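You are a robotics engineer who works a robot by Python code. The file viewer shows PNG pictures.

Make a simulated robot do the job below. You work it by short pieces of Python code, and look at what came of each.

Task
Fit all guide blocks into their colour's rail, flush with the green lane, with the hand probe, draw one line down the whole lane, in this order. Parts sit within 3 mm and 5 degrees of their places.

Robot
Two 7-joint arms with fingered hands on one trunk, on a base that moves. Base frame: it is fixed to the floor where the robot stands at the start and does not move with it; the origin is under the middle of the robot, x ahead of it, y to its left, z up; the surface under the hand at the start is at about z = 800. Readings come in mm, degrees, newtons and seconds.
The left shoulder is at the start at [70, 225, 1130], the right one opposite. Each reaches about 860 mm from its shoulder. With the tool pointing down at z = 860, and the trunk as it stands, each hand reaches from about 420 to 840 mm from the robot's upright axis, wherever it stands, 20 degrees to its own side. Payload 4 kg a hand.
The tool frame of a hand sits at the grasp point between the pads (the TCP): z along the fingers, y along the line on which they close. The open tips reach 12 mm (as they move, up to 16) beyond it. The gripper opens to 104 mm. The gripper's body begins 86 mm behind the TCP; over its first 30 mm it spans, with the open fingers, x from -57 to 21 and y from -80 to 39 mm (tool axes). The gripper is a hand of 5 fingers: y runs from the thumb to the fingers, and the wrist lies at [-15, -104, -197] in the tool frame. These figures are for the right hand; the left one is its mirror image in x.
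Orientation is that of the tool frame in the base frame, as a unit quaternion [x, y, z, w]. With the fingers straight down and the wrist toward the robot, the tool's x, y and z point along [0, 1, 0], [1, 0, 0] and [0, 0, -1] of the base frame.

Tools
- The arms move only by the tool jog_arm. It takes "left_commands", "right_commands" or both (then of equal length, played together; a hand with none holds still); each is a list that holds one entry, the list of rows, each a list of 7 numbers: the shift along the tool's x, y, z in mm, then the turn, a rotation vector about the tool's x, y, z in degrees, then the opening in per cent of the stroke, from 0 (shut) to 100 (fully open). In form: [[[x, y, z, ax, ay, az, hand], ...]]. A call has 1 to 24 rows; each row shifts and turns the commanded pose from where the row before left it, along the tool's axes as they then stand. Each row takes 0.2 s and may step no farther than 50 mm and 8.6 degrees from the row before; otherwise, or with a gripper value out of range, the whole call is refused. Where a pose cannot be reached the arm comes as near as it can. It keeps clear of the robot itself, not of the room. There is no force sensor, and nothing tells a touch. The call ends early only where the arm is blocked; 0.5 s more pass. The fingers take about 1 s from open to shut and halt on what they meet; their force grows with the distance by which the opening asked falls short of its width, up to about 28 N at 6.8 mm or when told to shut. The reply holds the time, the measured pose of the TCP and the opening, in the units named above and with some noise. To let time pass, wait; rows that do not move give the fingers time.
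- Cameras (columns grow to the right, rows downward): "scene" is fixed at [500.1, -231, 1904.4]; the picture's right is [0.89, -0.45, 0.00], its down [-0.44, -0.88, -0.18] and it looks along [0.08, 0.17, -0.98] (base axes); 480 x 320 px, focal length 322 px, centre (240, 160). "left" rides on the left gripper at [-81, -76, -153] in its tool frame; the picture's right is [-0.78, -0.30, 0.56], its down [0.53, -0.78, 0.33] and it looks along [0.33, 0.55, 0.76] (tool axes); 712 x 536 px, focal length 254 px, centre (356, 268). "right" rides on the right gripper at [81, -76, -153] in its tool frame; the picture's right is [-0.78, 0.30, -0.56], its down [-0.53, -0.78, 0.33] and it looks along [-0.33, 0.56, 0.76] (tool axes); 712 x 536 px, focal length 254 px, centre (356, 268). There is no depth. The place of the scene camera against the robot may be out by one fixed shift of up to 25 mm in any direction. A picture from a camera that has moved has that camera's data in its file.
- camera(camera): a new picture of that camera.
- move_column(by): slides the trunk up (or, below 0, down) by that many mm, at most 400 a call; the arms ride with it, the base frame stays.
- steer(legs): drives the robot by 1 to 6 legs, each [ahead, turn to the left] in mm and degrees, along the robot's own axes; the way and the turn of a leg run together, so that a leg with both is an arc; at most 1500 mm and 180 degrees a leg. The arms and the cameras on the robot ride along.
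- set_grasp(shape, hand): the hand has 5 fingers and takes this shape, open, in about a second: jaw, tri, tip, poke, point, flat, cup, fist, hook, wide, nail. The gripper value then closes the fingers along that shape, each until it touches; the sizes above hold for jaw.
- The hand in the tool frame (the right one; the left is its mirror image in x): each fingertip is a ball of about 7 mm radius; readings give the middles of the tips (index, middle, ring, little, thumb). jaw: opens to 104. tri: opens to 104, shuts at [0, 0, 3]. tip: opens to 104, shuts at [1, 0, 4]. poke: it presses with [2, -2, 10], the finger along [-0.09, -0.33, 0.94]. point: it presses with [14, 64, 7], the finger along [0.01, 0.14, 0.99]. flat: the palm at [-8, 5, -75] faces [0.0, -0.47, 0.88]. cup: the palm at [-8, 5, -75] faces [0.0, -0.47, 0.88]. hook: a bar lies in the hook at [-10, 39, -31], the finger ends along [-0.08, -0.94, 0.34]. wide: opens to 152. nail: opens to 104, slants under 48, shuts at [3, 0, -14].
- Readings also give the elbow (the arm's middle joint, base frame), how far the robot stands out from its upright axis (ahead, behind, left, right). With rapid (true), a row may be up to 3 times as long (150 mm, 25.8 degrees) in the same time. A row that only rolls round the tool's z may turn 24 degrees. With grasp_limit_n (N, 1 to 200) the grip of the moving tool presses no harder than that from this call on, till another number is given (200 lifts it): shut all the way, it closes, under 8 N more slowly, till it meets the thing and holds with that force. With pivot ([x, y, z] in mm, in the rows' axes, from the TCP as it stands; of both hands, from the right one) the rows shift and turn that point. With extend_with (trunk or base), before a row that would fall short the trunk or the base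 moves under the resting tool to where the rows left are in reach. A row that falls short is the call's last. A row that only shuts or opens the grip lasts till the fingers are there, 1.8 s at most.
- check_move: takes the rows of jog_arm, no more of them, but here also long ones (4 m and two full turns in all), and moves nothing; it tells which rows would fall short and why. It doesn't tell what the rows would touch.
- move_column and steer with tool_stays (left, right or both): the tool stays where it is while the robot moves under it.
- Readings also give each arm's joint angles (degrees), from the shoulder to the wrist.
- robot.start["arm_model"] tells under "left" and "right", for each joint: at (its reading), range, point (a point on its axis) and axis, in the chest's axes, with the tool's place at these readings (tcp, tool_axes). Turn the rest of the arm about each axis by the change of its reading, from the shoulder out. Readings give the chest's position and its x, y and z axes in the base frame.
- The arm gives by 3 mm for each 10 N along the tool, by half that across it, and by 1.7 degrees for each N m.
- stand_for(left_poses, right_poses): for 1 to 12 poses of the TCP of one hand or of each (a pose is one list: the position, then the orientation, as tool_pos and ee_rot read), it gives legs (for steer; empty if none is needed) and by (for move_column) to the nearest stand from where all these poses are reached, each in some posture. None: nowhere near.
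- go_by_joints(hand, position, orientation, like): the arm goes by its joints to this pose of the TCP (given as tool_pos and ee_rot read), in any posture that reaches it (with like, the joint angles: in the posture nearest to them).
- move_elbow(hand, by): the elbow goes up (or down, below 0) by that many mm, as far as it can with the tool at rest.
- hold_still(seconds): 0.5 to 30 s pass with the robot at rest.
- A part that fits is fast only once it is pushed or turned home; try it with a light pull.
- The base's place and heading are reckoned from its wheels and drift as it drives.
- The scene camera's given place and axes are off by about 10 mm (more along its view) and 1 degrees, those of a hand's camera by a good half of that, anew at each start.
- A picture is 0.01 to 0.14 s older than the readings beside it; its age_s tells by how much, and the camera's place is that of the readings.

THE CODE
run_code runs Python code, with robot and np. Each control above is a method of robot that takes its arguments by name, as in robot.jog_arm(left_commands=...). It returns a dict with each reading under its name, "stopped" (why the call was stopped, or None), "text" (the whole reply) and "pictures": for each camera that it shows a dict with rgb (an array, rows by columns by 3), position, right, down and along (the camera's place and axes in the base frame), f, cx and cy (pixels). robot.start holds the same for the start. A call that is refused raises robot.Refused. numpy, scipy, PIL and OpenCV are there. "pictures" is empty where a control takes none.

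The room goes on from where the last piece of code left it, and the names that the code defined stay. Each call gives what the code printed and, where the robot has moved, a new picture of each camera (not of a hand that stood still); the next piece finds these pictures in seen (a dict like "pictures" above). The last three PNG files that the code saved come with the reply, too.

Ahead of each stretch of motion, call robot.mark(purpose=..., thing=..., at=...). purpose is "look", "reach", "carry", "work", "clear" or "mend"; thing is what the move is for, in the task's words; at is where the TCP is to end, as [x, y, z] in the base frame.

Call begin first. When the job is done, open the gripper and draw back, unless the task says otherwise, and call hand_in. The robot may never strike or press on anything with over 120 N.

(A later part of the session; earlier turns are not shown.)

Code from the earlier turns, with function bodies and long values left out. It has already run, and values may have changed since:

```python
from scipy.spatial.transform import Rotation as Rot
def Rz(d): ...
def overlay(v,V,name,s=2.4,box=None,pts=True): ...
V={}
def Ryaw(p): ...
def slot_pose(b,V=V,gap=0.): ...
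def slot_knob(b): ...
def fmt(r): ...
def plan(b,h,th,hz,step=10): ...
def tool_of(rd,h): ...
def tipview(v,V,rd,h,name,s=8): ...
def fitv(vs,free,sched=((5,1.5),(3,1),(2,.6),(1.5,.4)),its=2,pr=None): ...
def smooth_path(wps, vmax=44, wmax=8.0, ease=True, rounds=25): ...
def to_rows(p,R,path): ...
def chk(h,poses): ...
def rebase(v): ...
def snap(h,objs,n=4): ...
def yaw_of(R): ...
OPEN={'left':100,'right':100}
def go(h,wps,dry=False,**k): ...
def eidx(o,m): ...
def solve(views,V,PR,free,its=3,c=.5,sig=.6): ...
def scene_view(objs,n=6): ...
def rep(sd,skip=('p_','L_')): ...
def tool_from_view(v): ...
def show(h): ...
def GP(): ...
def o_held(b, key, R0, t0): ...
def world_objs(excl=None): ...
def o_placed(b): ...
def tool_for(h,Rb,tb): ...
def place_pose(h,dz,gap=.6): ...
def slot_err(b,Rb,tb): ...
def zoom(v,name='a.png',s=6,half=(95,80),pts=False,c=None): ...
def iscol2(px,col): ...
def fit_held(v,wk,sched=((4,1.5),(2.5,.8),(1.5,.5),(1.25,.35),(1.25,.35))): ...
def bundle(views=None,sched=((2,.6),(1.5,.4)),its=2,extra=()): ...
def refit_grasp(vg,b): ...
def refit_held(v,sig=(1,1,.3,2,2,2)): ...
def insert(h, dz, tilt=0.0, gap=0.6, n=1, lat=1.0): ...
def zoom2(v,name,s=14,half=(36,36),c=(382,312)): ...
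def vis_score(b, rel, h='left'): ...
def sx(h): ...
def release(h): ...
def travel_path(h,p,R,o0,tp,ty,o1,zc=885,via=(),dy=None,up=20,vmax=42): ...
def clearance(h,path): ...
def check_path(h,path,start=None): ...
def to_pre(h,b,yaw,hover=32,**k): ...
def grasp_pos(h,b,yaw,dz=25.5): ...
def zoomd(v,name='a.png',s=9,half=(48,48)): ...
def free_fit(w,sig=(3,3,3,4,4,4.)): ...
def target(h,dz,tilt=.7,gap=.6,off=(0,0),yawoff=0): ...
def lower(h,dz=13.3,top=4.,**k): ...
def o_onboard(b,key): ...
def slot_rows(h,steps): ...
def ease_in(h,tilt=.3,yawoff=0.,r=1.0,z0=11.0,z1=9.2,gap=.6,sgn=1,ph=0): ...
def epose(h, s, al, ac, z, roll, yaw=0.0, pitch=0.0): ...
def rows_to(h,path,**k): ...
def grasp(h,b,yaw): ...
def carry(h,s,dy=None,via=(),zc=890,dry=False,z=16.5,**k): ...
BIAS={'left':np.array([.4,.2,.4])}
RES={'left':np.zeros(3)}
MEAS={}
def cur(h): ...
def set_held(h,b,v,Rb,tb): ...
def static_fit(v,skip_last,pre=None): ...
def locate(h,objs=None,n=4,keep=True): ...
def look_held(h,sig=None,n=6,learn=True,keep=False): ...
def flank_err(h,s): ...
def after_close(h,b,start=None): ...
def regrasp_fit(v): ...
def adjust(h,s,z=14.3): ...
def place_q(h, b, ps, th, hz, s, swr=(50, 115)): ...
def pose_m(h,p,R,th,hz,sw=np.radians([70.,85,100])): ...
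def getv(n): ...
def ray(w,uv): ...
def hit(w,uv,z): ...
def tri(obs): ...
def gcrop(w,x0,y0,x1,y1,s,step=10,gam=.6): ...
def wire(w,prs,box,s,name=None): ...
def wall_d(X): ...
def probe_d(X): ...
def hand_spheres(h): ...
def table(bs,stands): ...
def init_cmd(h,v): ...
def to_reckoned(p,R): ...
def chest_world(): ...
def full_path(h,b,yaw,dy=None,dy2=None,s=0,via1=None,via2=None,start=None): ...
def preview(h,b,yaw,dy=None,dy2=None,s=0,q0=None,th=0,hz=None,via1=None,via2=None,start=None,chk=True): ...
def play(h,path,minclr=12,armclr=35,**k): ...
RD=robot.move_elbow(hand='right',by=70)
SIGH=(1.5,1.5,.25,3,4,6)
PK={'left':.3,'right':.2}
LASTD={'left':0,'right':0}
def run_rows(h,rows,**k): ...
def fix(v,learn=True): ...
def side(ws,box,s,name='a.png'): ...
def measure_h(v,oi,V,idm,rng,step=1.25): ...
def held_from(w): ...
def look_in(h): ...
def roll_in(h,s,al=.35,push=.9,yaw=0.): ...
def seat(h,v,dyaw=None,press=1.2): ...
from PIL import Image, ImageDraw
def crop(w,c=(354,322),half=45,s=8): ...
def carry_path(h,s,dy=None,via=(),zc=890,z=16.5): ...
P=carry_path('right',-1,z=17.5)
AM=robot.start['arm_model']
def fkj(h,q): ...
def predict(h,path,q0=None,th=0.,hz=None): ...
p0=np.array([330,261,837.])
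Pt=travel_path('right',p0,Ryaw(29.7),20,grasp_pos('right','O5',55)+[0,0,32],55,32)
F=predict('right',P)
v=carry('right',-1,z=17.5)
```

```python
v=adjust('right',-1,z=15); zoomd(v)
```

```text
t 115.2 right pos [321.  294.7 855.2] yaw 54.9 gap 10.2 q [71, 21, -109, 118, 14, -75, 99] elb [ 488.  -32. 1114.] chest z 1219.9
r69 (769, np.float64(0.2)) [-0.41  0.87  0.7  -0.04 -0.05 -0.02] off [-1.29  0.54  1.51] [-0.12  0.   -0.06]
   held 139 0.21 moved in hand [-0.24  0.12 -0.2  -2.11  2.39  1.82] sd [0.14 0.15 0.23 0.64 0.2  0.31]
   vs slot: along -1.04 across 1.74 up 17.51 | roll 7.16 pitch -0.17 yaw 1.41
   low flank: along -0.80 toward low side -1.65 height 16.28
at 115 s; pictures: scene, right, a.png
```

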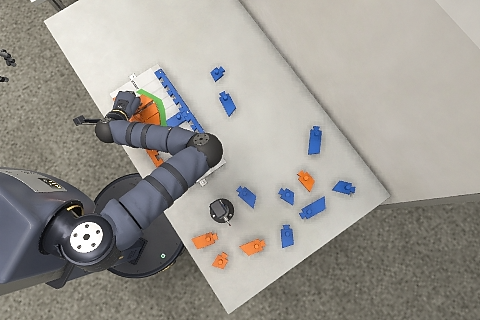

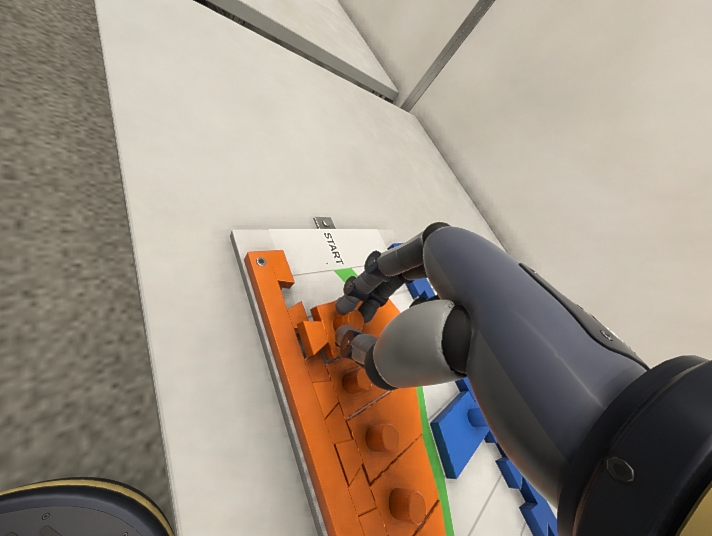

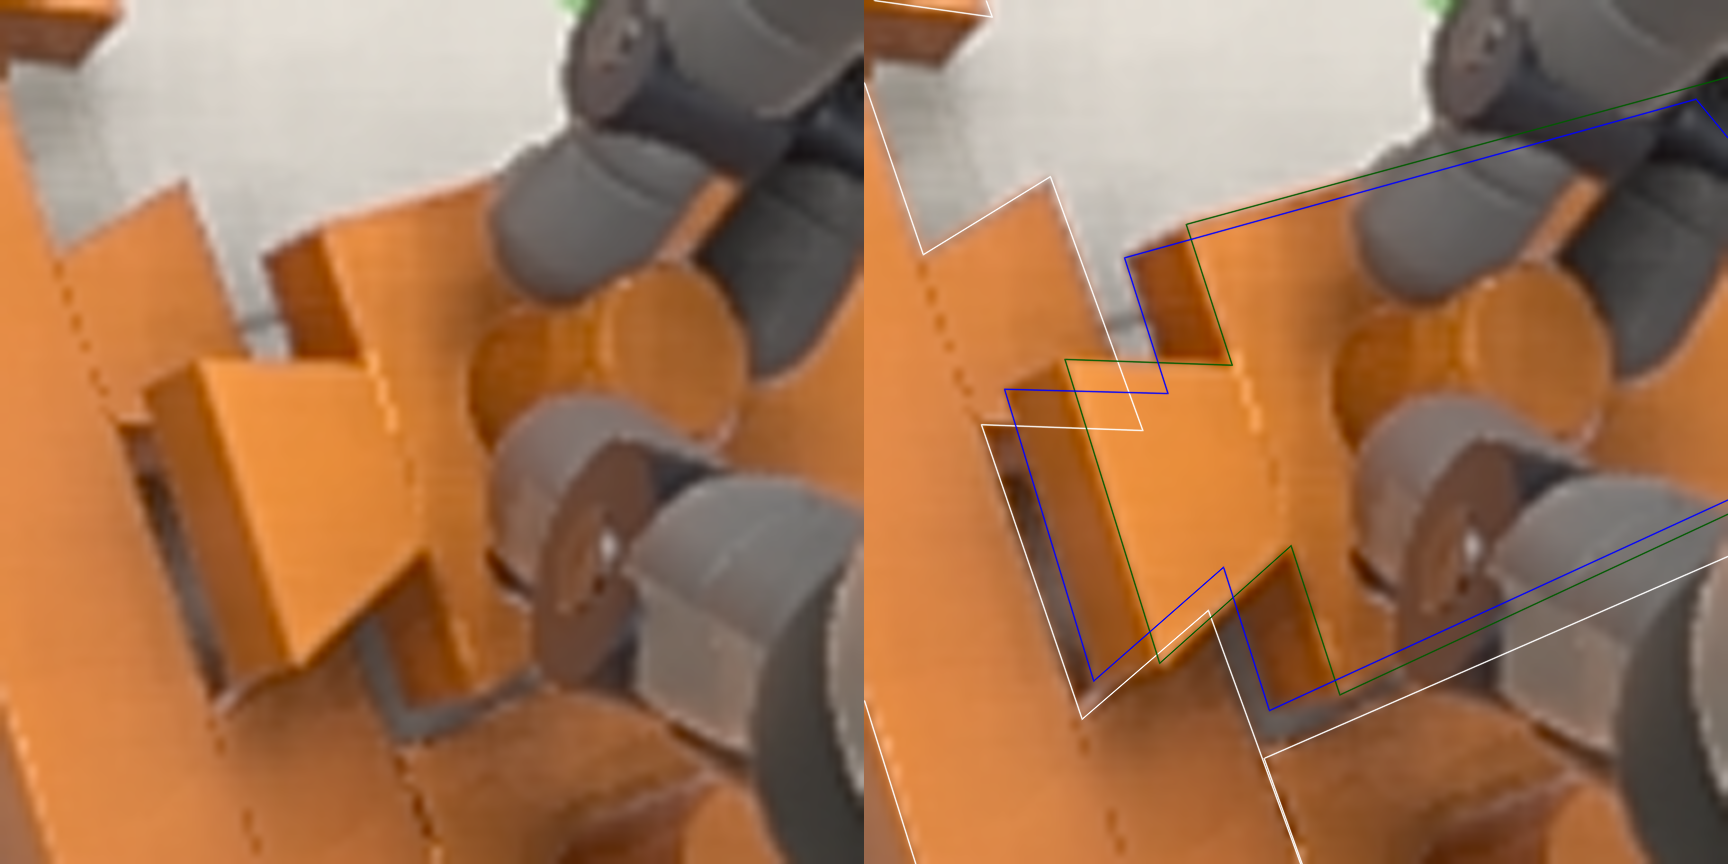

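```python
print(BIAS,RES,PK,LASTD); print(cur('right')[0],MEAS['right'][0])
```

```text
{'left': array([0.18, 0.37, 0.37]), 'right': array([0.89, 0.8 , 0.88])} {'left': array([-0.25,  0.5 ,  0.11]), 'right': array([0., 0., 0.])} {'left': 0.3, 'right': np.float64(0.19873220973900663)} {'left': 0, 'right': np.float64(3.7340546055011394)}
[320.44 298.05 855.63] [320.01 298.24 856.14]
at 115 s; pictures: none, as the robot has not moved
```

```python
v=roll_in('right',-1,al=.5); zoomd(v)
```

```text
t 117.1 right pos [321.5 296.4 845.4] yaw 54.0 gap 10.2 q [73, 18, -108, 114, 23, -78, 96] elb [ 484.   -7. 1117.] chest z 1219.1
r70 (834, np.float64(0.19)) [ 0.66  0.49 -0.98 -0.11  0.01 -0.1 ] off [ 0.48 -0.03  0.17] [ 0.07  0.27 -0.05]
   held 88 0.15 moved in hand [-0.1   0.09 -0.11  0.54  0.69  0.5 ] sd [0.23 0.16 0.38 0.78 0.27 0.39]
   vs slot: along 0.14 across 0.02 up 5.79 | roll 0.75 pitch 0.87 yaw 0.45
at 117 s; pictures: scene, right, a.png
```

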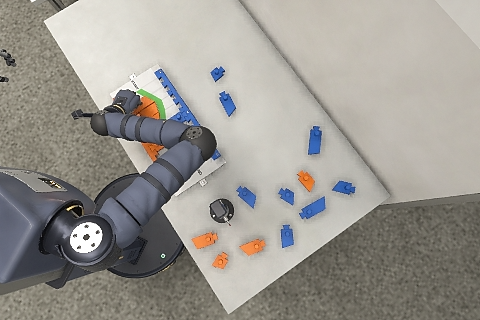

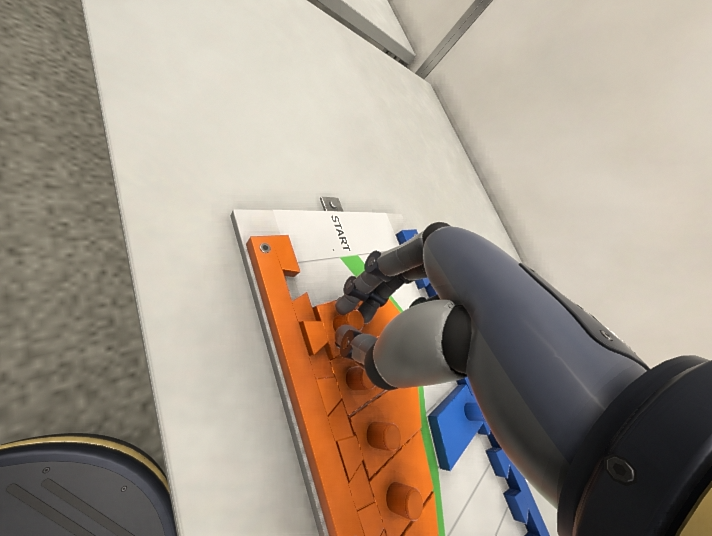

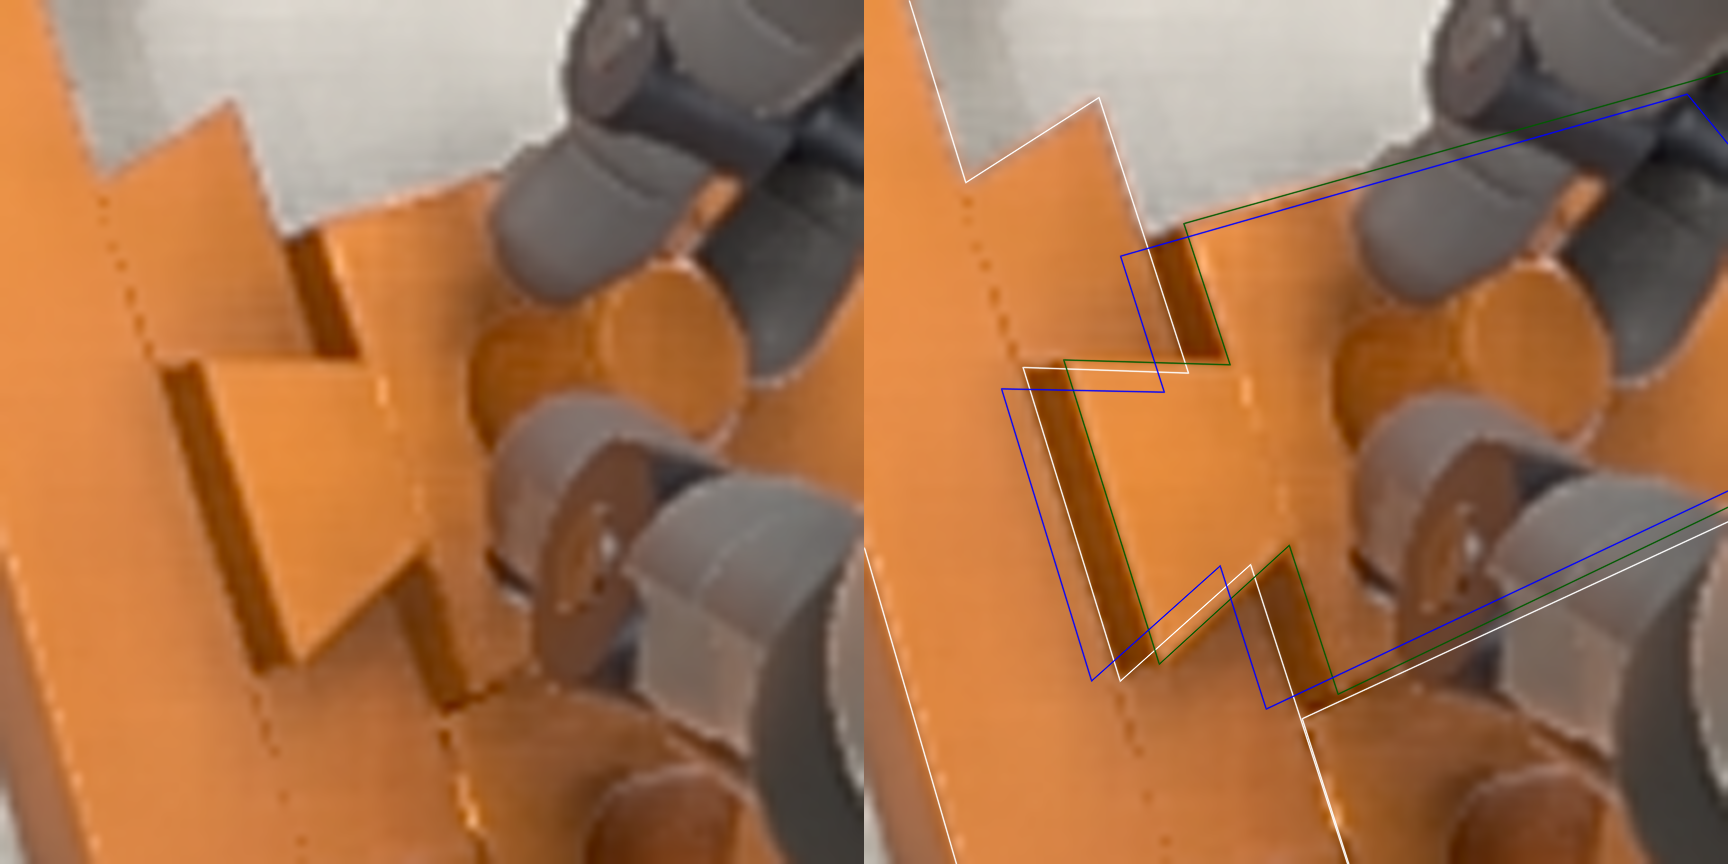

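```python
v=seat('right',v); zoomd(v)
for yaw in (-40,-30,-20,-10):
    F,_=preview('right','B5',yaw,s=1)
```

```text
t 118.2 right pos [321.7 297.  838.8] yaw 54.0 gap 11.1 q [72, 17, -109, 113, 22, -78, 96] elb [ 480.   -9. 1112.] chest z 1219.1
r71 (839, np.float64(0.18)) [-0.06  0.47 -0.53 -0.09 -0.07 -0.06] off [-0.1   0.72  0.92] [-0.14 -0.14  0.25]
   held 26 0.18 moved in hand [ 0.07  0.04  0.01 -0.23 -0.35  0.15] sd [1.3  0.38 0.4  1.45 1.04 1.09]
   vs slot: along 0.04 across 0.60 up -0.54 | roll 0.19 pitch 0.18 yaw 0.58
B5 pick -40 place 9 rel -179 rows 23 21 hand clr (108, 66) (147, 66) arm clr 103.0 127.0  every row is in reach
     q pick [  69.   63. -104.   37.   71.  -45.   73.] place [  75.   30. -105.  112.   33.  -88.  125.] elbow [ 510.  -68. 1135.] min margin [87. 40. 40. 15. 93. 20. 47.]
B5 pick -30 place 19 rel -169 rows 23 21 hand clr (105, 62) (137, 62) arm clr 101.0 122.0  every row is in reach
     q pick [  70.   66. -106.   41.   74.  -38.   64.] place [  75.   33. -106.  114.   28.  -82.  117.] elbow [ 513.  -85. 1138.] min margin [86. 40. 40. 15. 90. 27. 55.]
B5 pick -20 place 29 rel -159 rows 23 21 hand clr (102, 59) (129, 59) arm clr 99.0 118.0  every row is in reach
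     q pick [  70.   68. -108.   41.   82.  -32.   50.] place [  75.   36. -107.  115.   25.  -75.  109.] elbow [ 516. -103. 1140.] min margin [85. 40. 39. 15. 82. 34. 63.]
B5 pick -10 place 39 rel -149 rows 23 21 hand clr (100, 57) (123, 57) arm clr 97.0 116.0  every row is in reach
     q pick [  69.   69. -107.   40.   96.  -27.   29.] place [  75.   39. -108.  116.   23.  -67.  101.] elbow [ 518. -120. 1144.] min margin [84. 40. 37. 15. 68. 35. 71.]
at 118 s; pictures: scene, right, a.png
```

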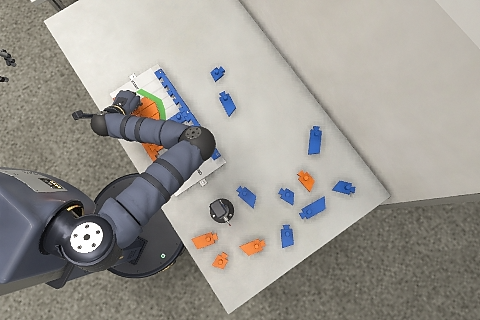

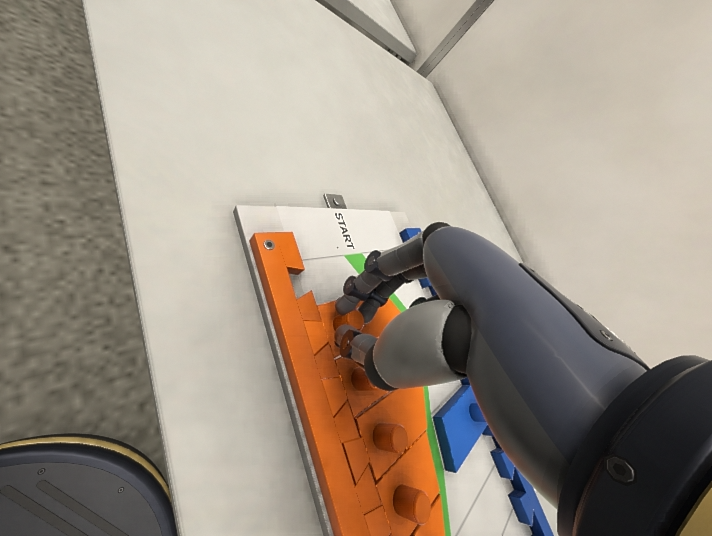

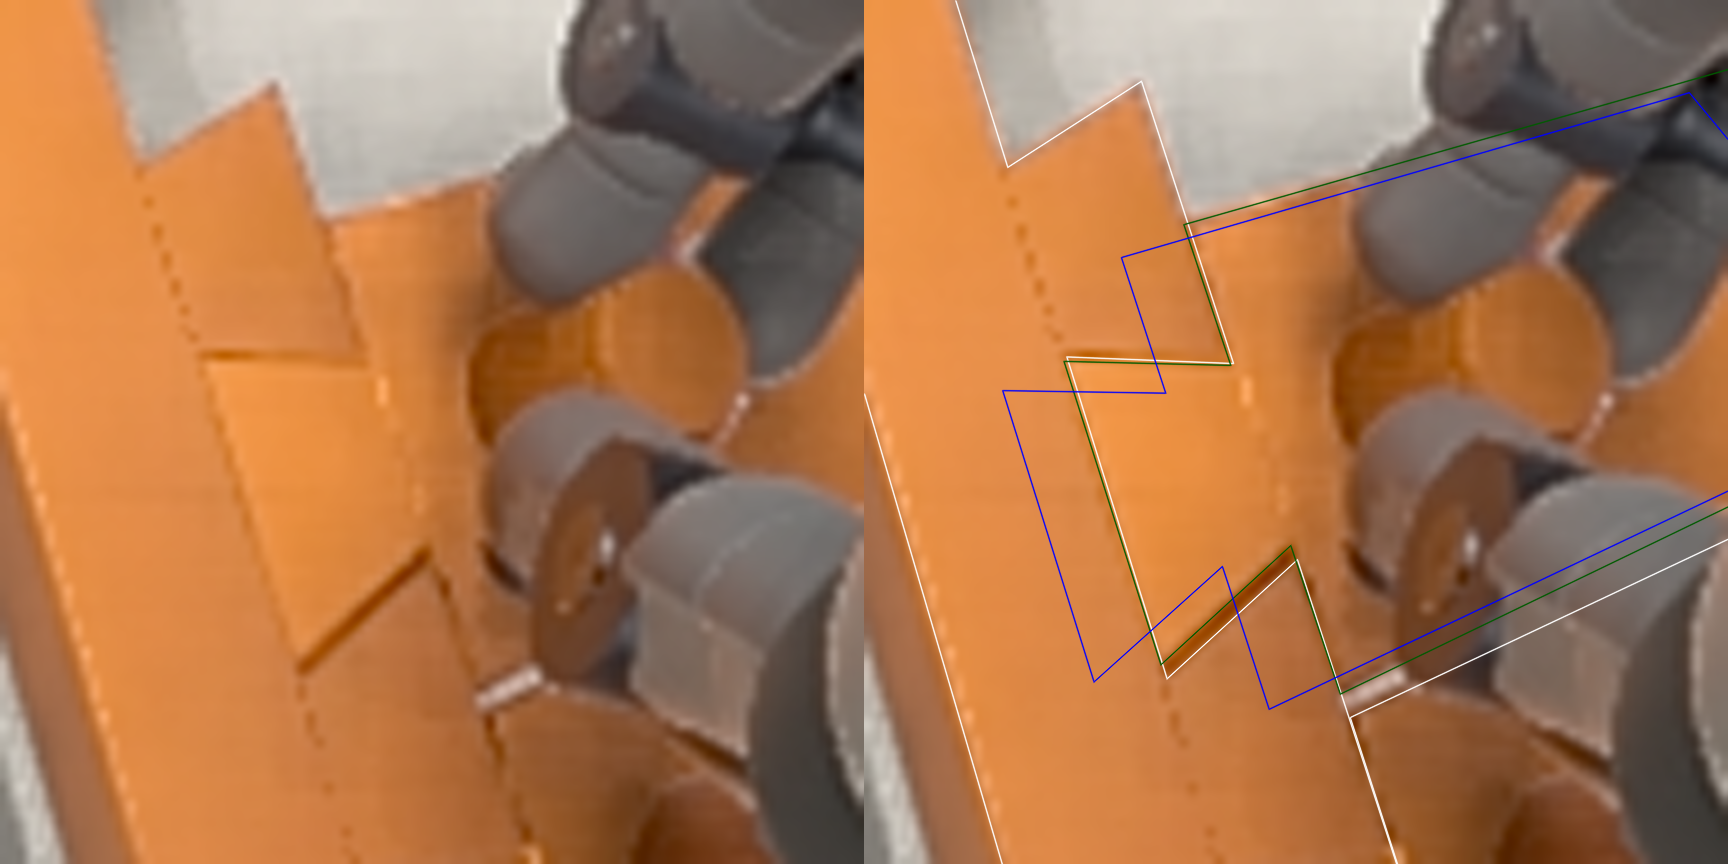

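```python
for yaw in (-48,-55,-62,-70):
    F,_=preview('right','B5',yaw,s=1)
```

```text
B5 pick -48 place 1 rel 173 rows 23 21 hand clr (111, 61) (154, 61) arm clr 105.0 131.0  every row is in reach
     q pick [  69.   60. -101.   33.   70.  -50.   79.] place [  74.   27. -104.  110.   36.  -92.  131.] elbow [ 506.  -55. 1133.] min margin [88. 40. 40. 15. 94. 16. 41.]
B5 pick -55 place -6 rel 166 rows 23 21 hand clr (114, 47) (160, 47) arm clr 107.0 135.0  every row is in reach
     q pick [ 68.  56. -99.  26.  70. -54.  81.] place [  74.   26. -103.  108.   40.  -96.  136.] elbow [ 503.  -45. 1131.] min margin [89. 40. 40. 15. 94. 12. 36.]
B5 pick -62 place -13 rel 159 rows 23 21 hand clr (118, 33) (164, 33) arm clr 108.0 136.0  every row is in reach
     q pick [ 66.  48. -95.  11.  71. -57.  79.] place [  74.   24. -102.  105.   43.  -98.  141.] elbow [ 500.  -35. 1130.] min margin [89. 40. 40.  9. 93.  9. 31.]
B5 pick -70 place -21 rel 151 rows 23 21 hand clr (122, 19) (168, 19) arm clr 111.0 93.0 UNREACHABLE right hand would fall short: row 13 (row 13: the arm is stretched; short by 32.0 mm and 0.0 degrees; another posture of the arm reaches the last pose; with extend_with the robot looks for a place from
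     q pick [nan nan nan nan nan nan nan] place [  68.   23.  -94.  102.   42. -105.  142.] elbow [ 490.  -35. 1101.] min margin [92. 40. 40.  8. 99.  2. 30.]
at 118 s; pictures: scene
```

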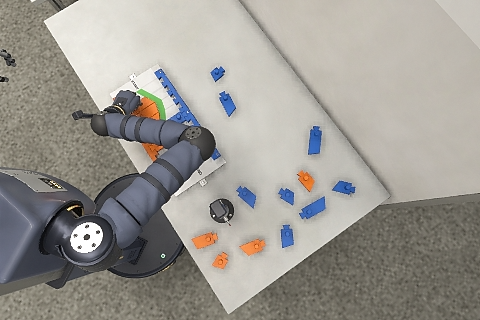

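```python
v=to_pre('right','B5',-48); zoom(v,'a.png',4,(140,110),True)
```

```text
23 rows, clearance probe/wall (111, 61) arm 105 forecast q [  73.   64. -102.   39.   67.  -54.   80.]
t 124.6 right pos [ 862.4 -294.6  859. ] yaw -48.3 gap 33.0 q [72, 64, -99, 39, 66, -54, 79] elb [ 495. -264. 1167.] chest z 1219.5
r72 (433, np.float64(0.2)) [-2.23 -2.58 -0.46  0.02  0.05 -0.02] off [-0.88 -3.05 -0.98] [ 0.28 -0.02  0.24]
block moved [-0.12 -0.04 -0.15] {}
at 125 s; pictures: scene, right, a.png
```

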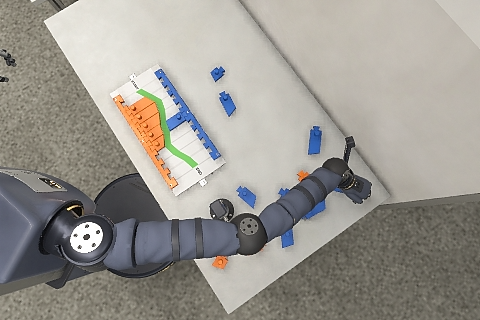

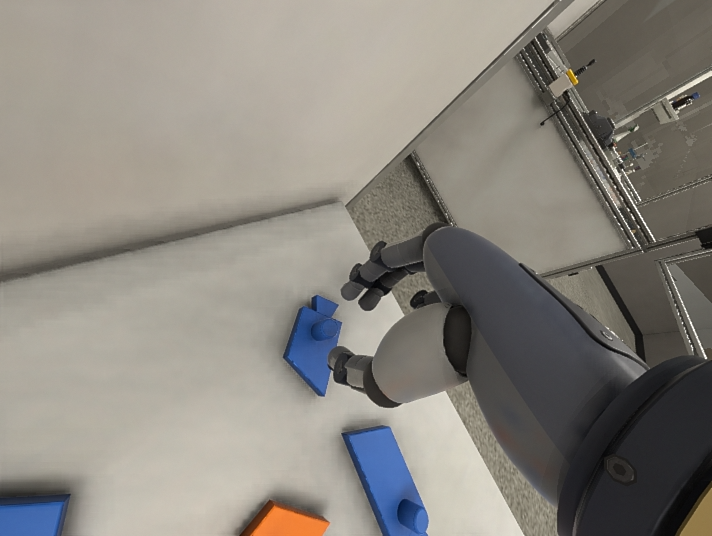

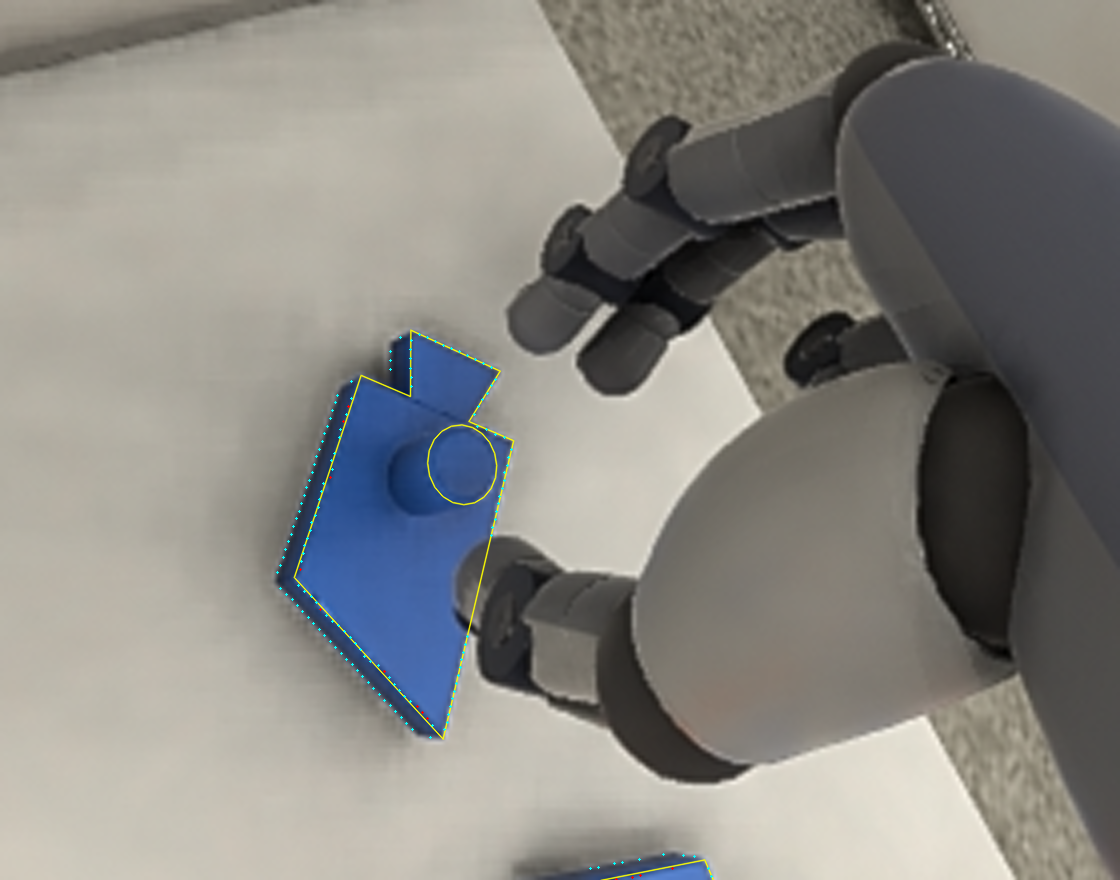

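```python
BB=np.array([0.89,0.8,0.88])   # bias last seen at the board
def take_rest(h,f=.75):
    d=MEAS[h][0]-cur(h)[0]; BIAS[h]=BIAS[h]+f*d; print('rest',d.round(2),'bias',BIAS[h].round(2))
take_rest('right')
vg=grasp('right','B5',-48); zoom(vg,'a.png',7,(80,80),True)
```

```text
rest [-0.4  -1.68 -0.44] bias [ 0.11 -1.83  0.01]
t 126.8 right pos [ 862.3 -290.9  827.4] yaw -48.2 gap 10.5 q [67, 60, -98, 32, 68, -51, 78] elb [ 498. -244. 1146.] chest z 1219.5
   tips [7.1, 8.7, 4.7] [-8.6, 11.9, 2.9] [1.5, -11.3, 1.9]
   fit 230 0.3 knob in tool [-1.78  0.38  4.07] sd z 0.23
r74 (194, np.float64(0.15)) [-0.45 -2.26 -0.81 -0.01 -0.02  0.02] off [ 0.76  0.75 -0.75] [ 0.16 -0.1   0.35] shifted by [-1.73 -0.78 -2.65]
at 127 s; pictures: scene, right, a.png
```

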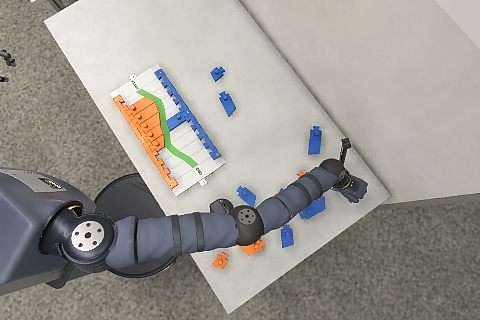

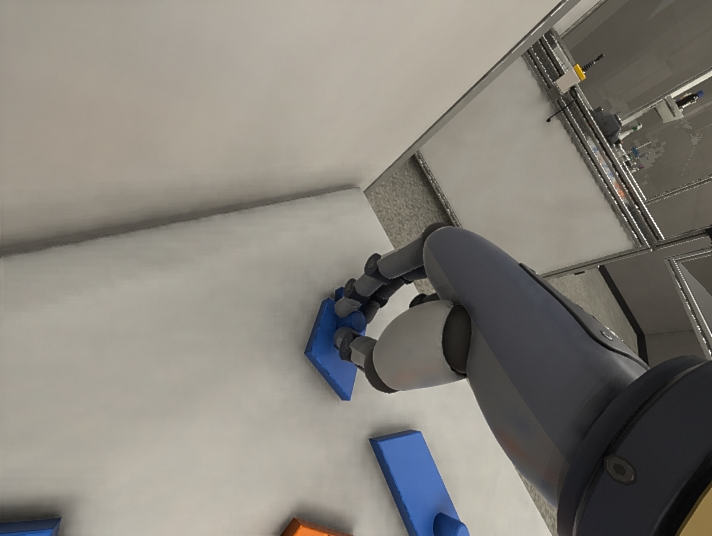

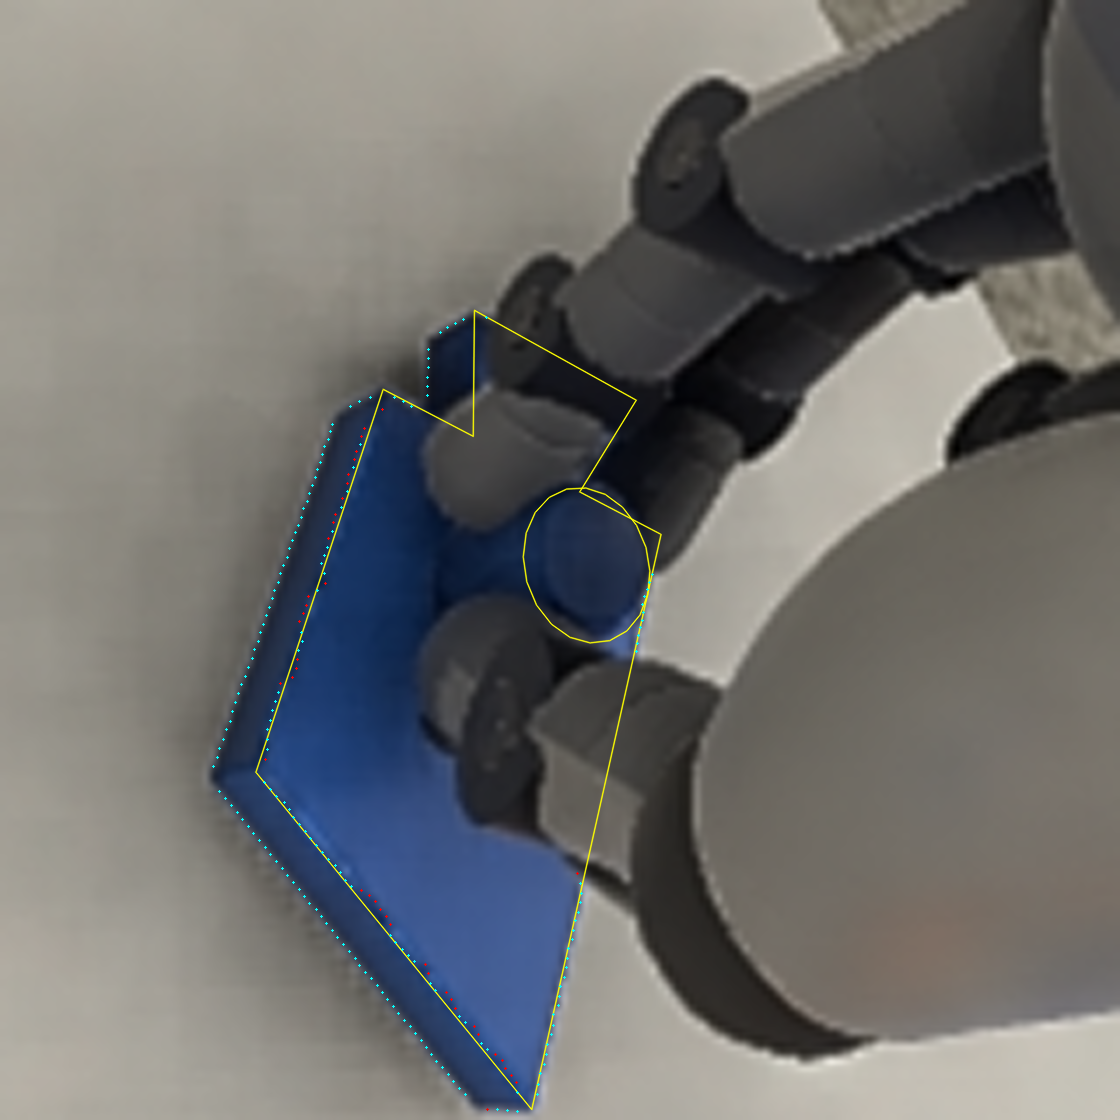

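```python
BIAS['right']=BB.copy()
v=carry('right',1,z=17); zoom(v,'a.png',7,(80,80),True)
```

```text
21 rows, clearance probe/wall (149, 60) arm 127 forecast q [  73.   29. -102.  111.   34.  -92.  127.]
t 131.4 right pos [450.2 234.6 854.2] yaw 3.2 gap 12.0 q [75, 28, -104, 111, 35, -91, 129] elb [ 506.  -65. 1136.] chest z 1221.5
r75 (1319, np.float64(0.24)) [-0.19 -1.02 -0.12  0.04  0.07 -0.02] off [ 1.43 -0.43 -0.3 ] [-0.02  0.08 -0.11]
   held 201 0.22 moved in hand [ 0.7  -0.36 -0.13 -0.24  0.96  0.85] sd [0.1  0.11 0.22 0.46 0.36 0.2 ]
   vs slot: along -1.23 across -0.31 up 17.46 | roll -6.88 pitch -1.10 yaw 0.68
   low flank: along -1.33 toward low side -0.47 height 16.17
at 131 s; pictures: scene, right, a.png
```

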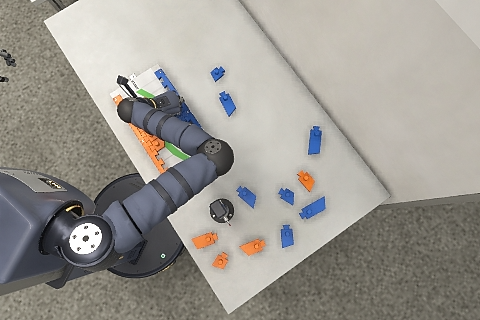

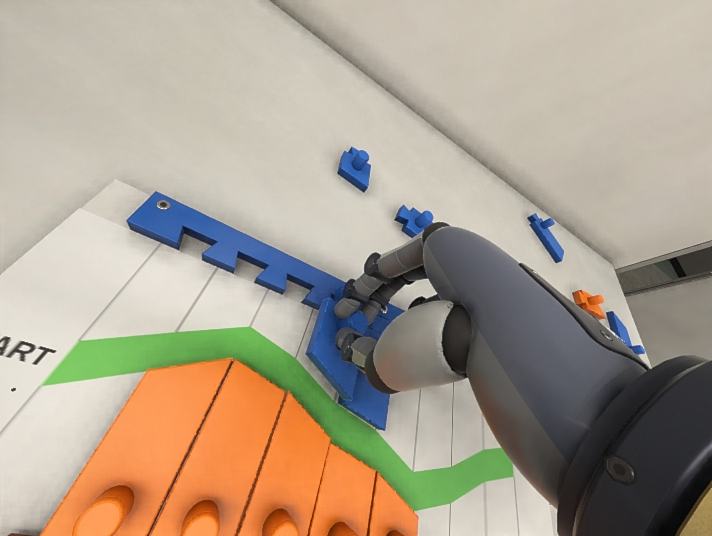

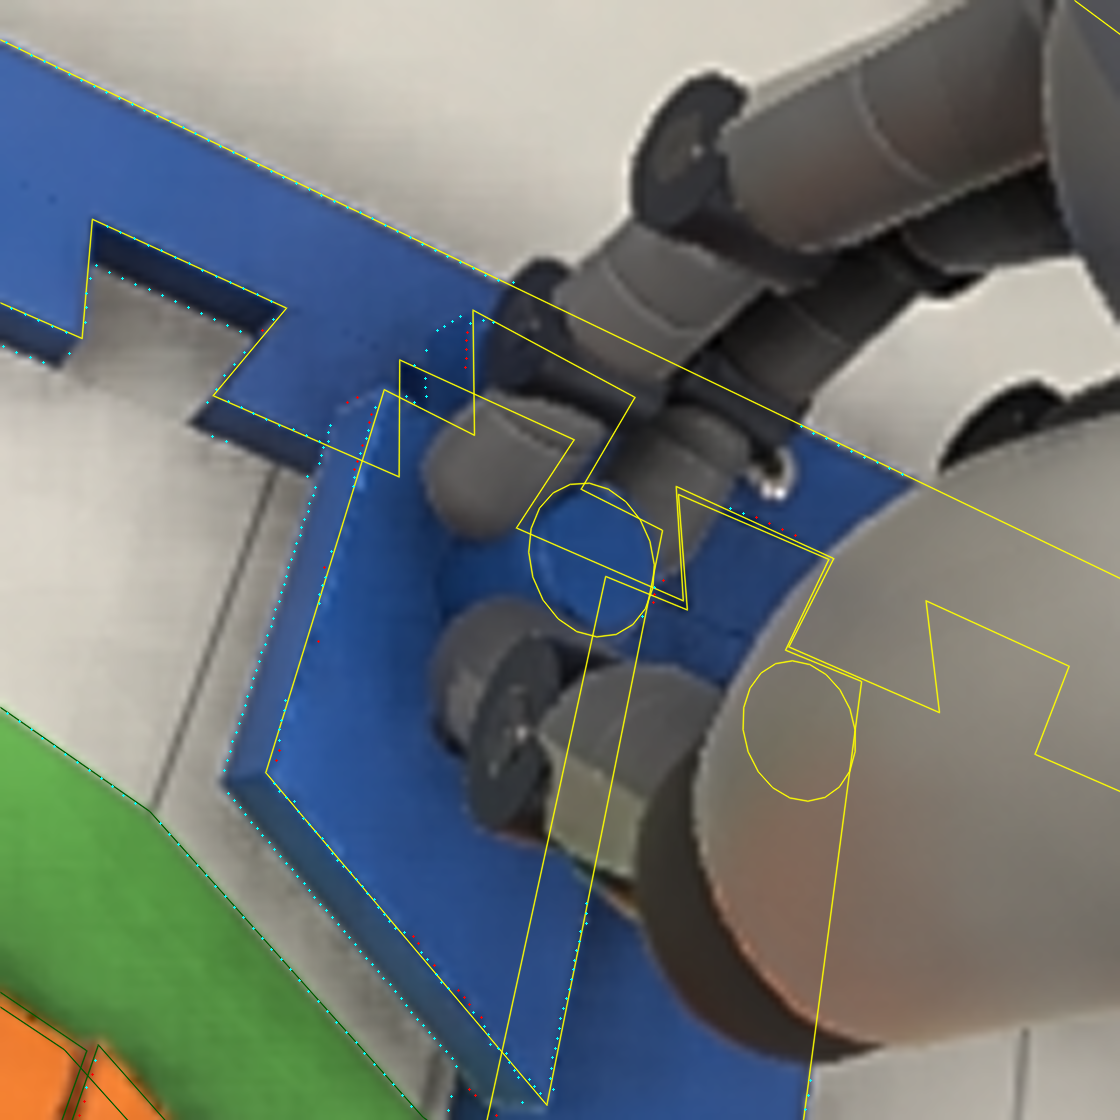

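```python
print(SIGH); print(V['blk'])
def enh(w,box,s=9,gain=2.2,gam=.7):
    im=np.clip(w.img[box[1]:box[3],box[0]:box[2]].astype(float)/255,0,1)**gam; im=np.clip(im*1.25,0,1)
    return Image.fromarray((im*255).astype(np.uint8)).resize(((box[2]-box[0])*s,(box[3]-box[1])*s),Image.BICUBIC)
box=(298,278,382,406); A=enh(v,box,8); B=enh(vg,box,8); im=Image.new('RGB',(A.width*2,A.height)); im.paste(B,(0,0)); im.paste(A,(A.width,0)); im.save('a.png')
```

```text
(1.5, 1.5, 0.25, 3, 4, 6)
[38.72 10.67 14.86 23.61 14.03 15.46  7.68 18.09]
at 131 s; pictures: a.png
```

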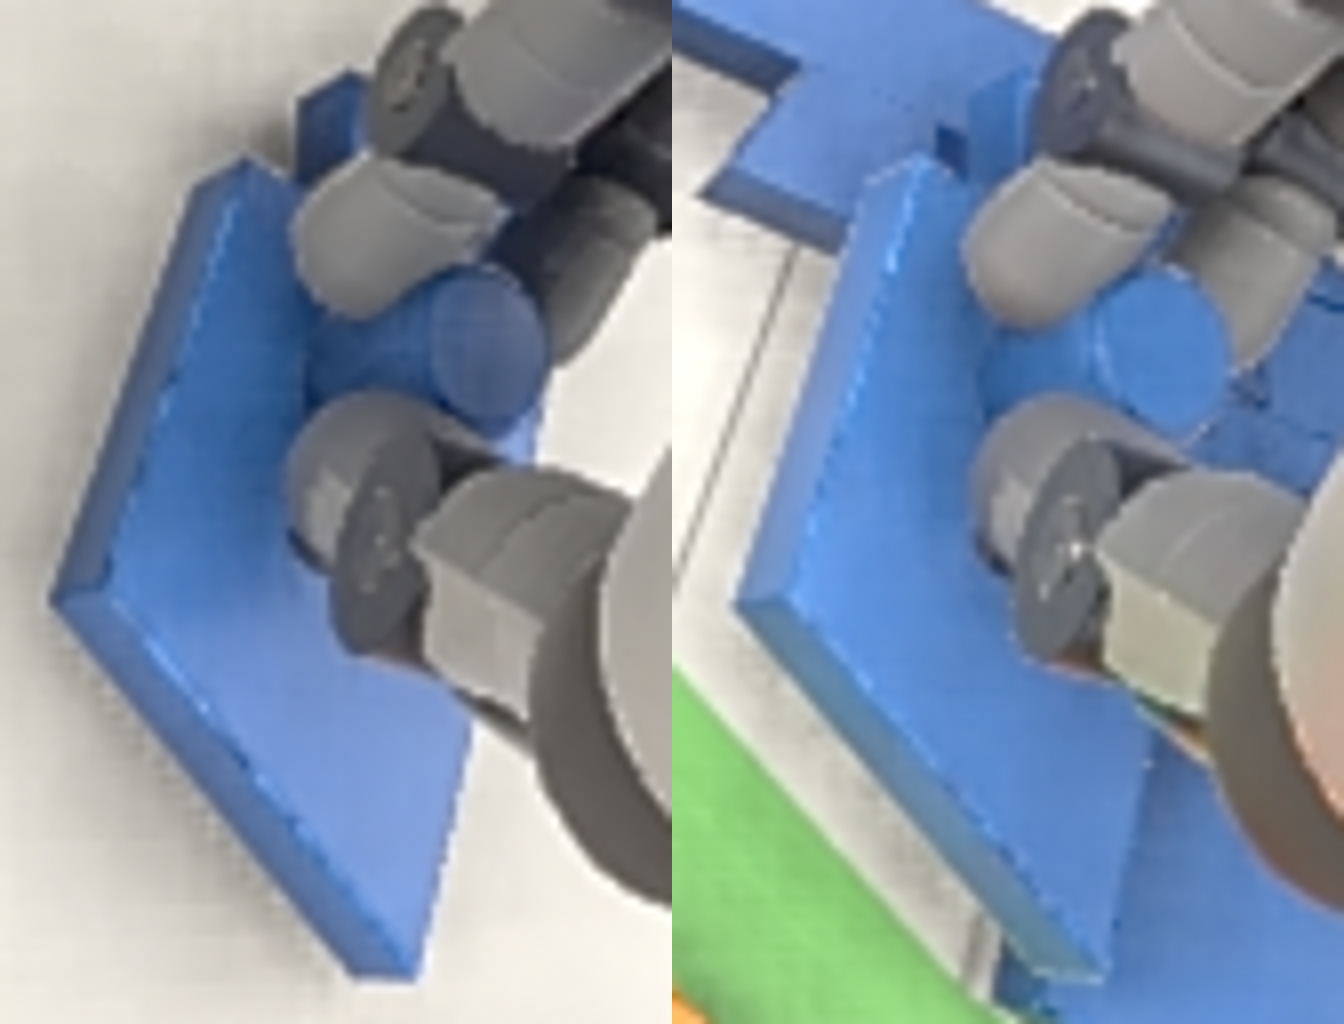

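```python
v=adjust('right',1,z=14.3); zoomd(v)
```

```text
t 132.3 right pos [448.3 235.1 851.8] yaw 2.7 gap 9.7 q [74, 28, -105, 110, 34, -92, 130] elb [ 504.  -60. 1133.] chest z 1221.5
r76 (1321, np.float64(0.23)) [-0.38 -0.4  -0.34  0.05 -0.03  0.01] off [-0.12  0.24 -0.41] [-0.01  0.32  0.24]
   held 206 0.29 moved in hand [-0.66  0.53 -0.07 -0.21  0.65  0.78] sd [0.1  0.1  0.22 0.45 0.38 0.2 ]
   vs slot: along 1.05 across -2.34 up 15.07 | roll -7.02 pitch 0.03 yaw 0.88
   low flank: along 0.90 toward low side -2.52 height 13.91
at 132 s; pictures: scene, a.png
```

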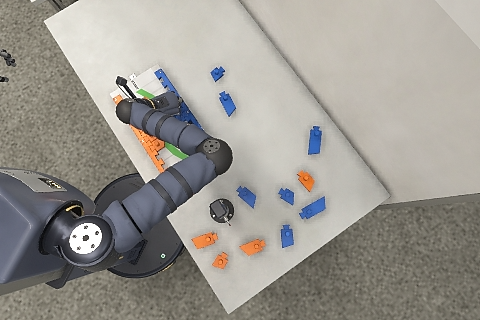

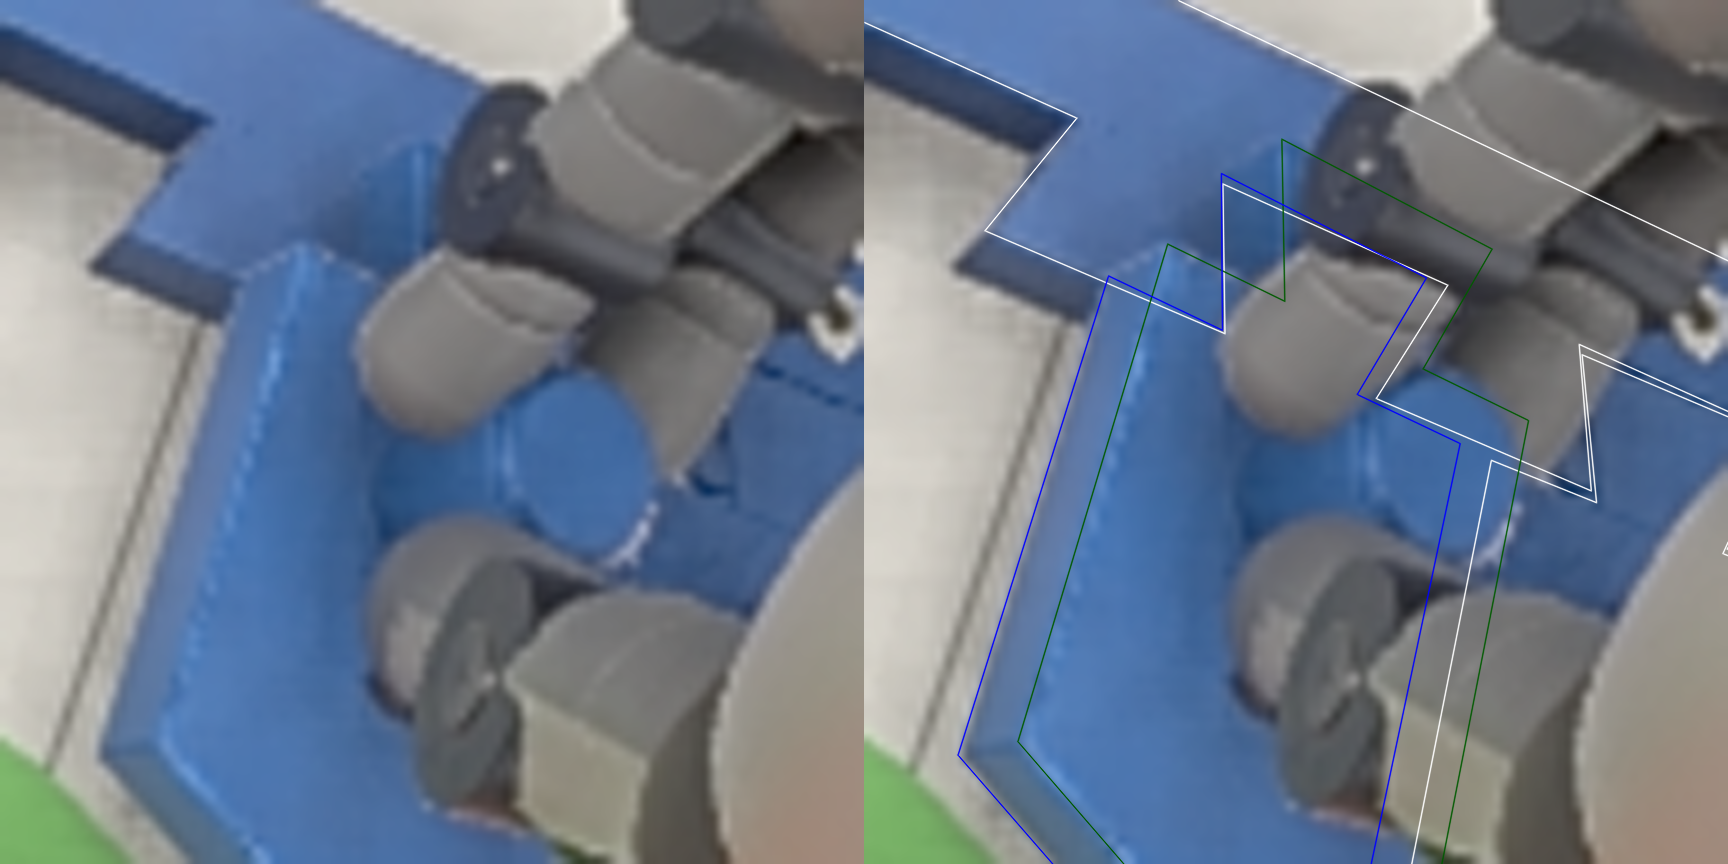

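```python
overlay(v,V,'a.png',10,(296,276,384,410),pts=True)
```

```text
at 132 s; pictures: a.png
```

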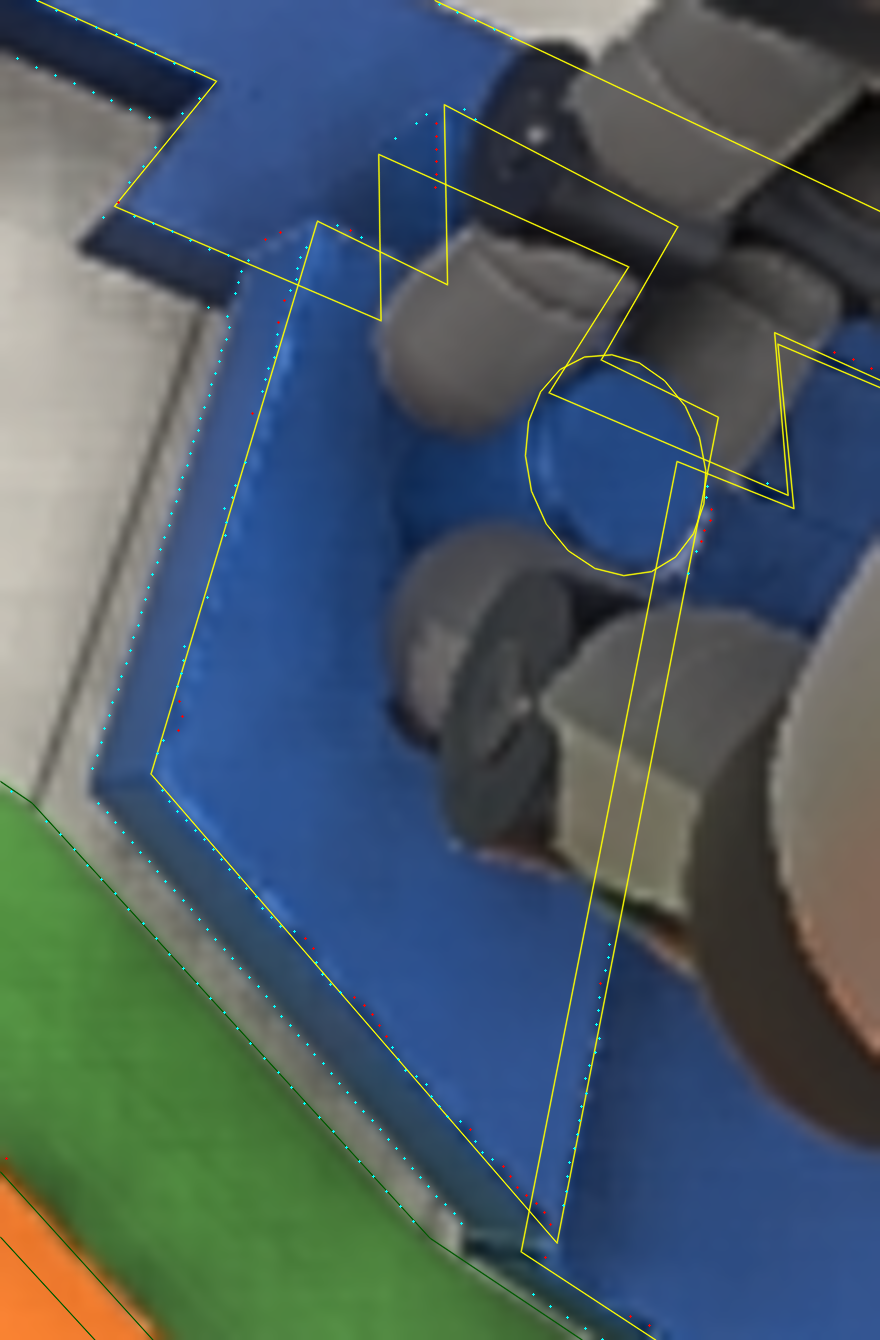

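```python
v=roll_in('right',1); zoomd(v)
```

```text
t 134.2 right pos [448.7 236.3 842.8] yaw 1.9 gap 9.7 q [74, 23, -105, 105, 38, -96, 126] elb [ 498.  -38. 1131.] chest z 1221.5
r77 (1407, np.float64(0.24)) [-0.06 -0.95 -0.9   0.06  0.02 -0.  ] off [-0.02 -0.5   0.17] [-0.03 -0.05  0.  ]
   held 203 0.22 moved in hand [-0.49  0.1   0.09 -0.58  0.15  0.34] sd [0.13 0.15 0.34 0.43 0.42 0.23]
   vs slot: along 0.73 across 0.60 up 5.71 | roll 0.59 pitch -0.19 yaw 0.34
at 134 s; pictures: scene, right, a.png
```

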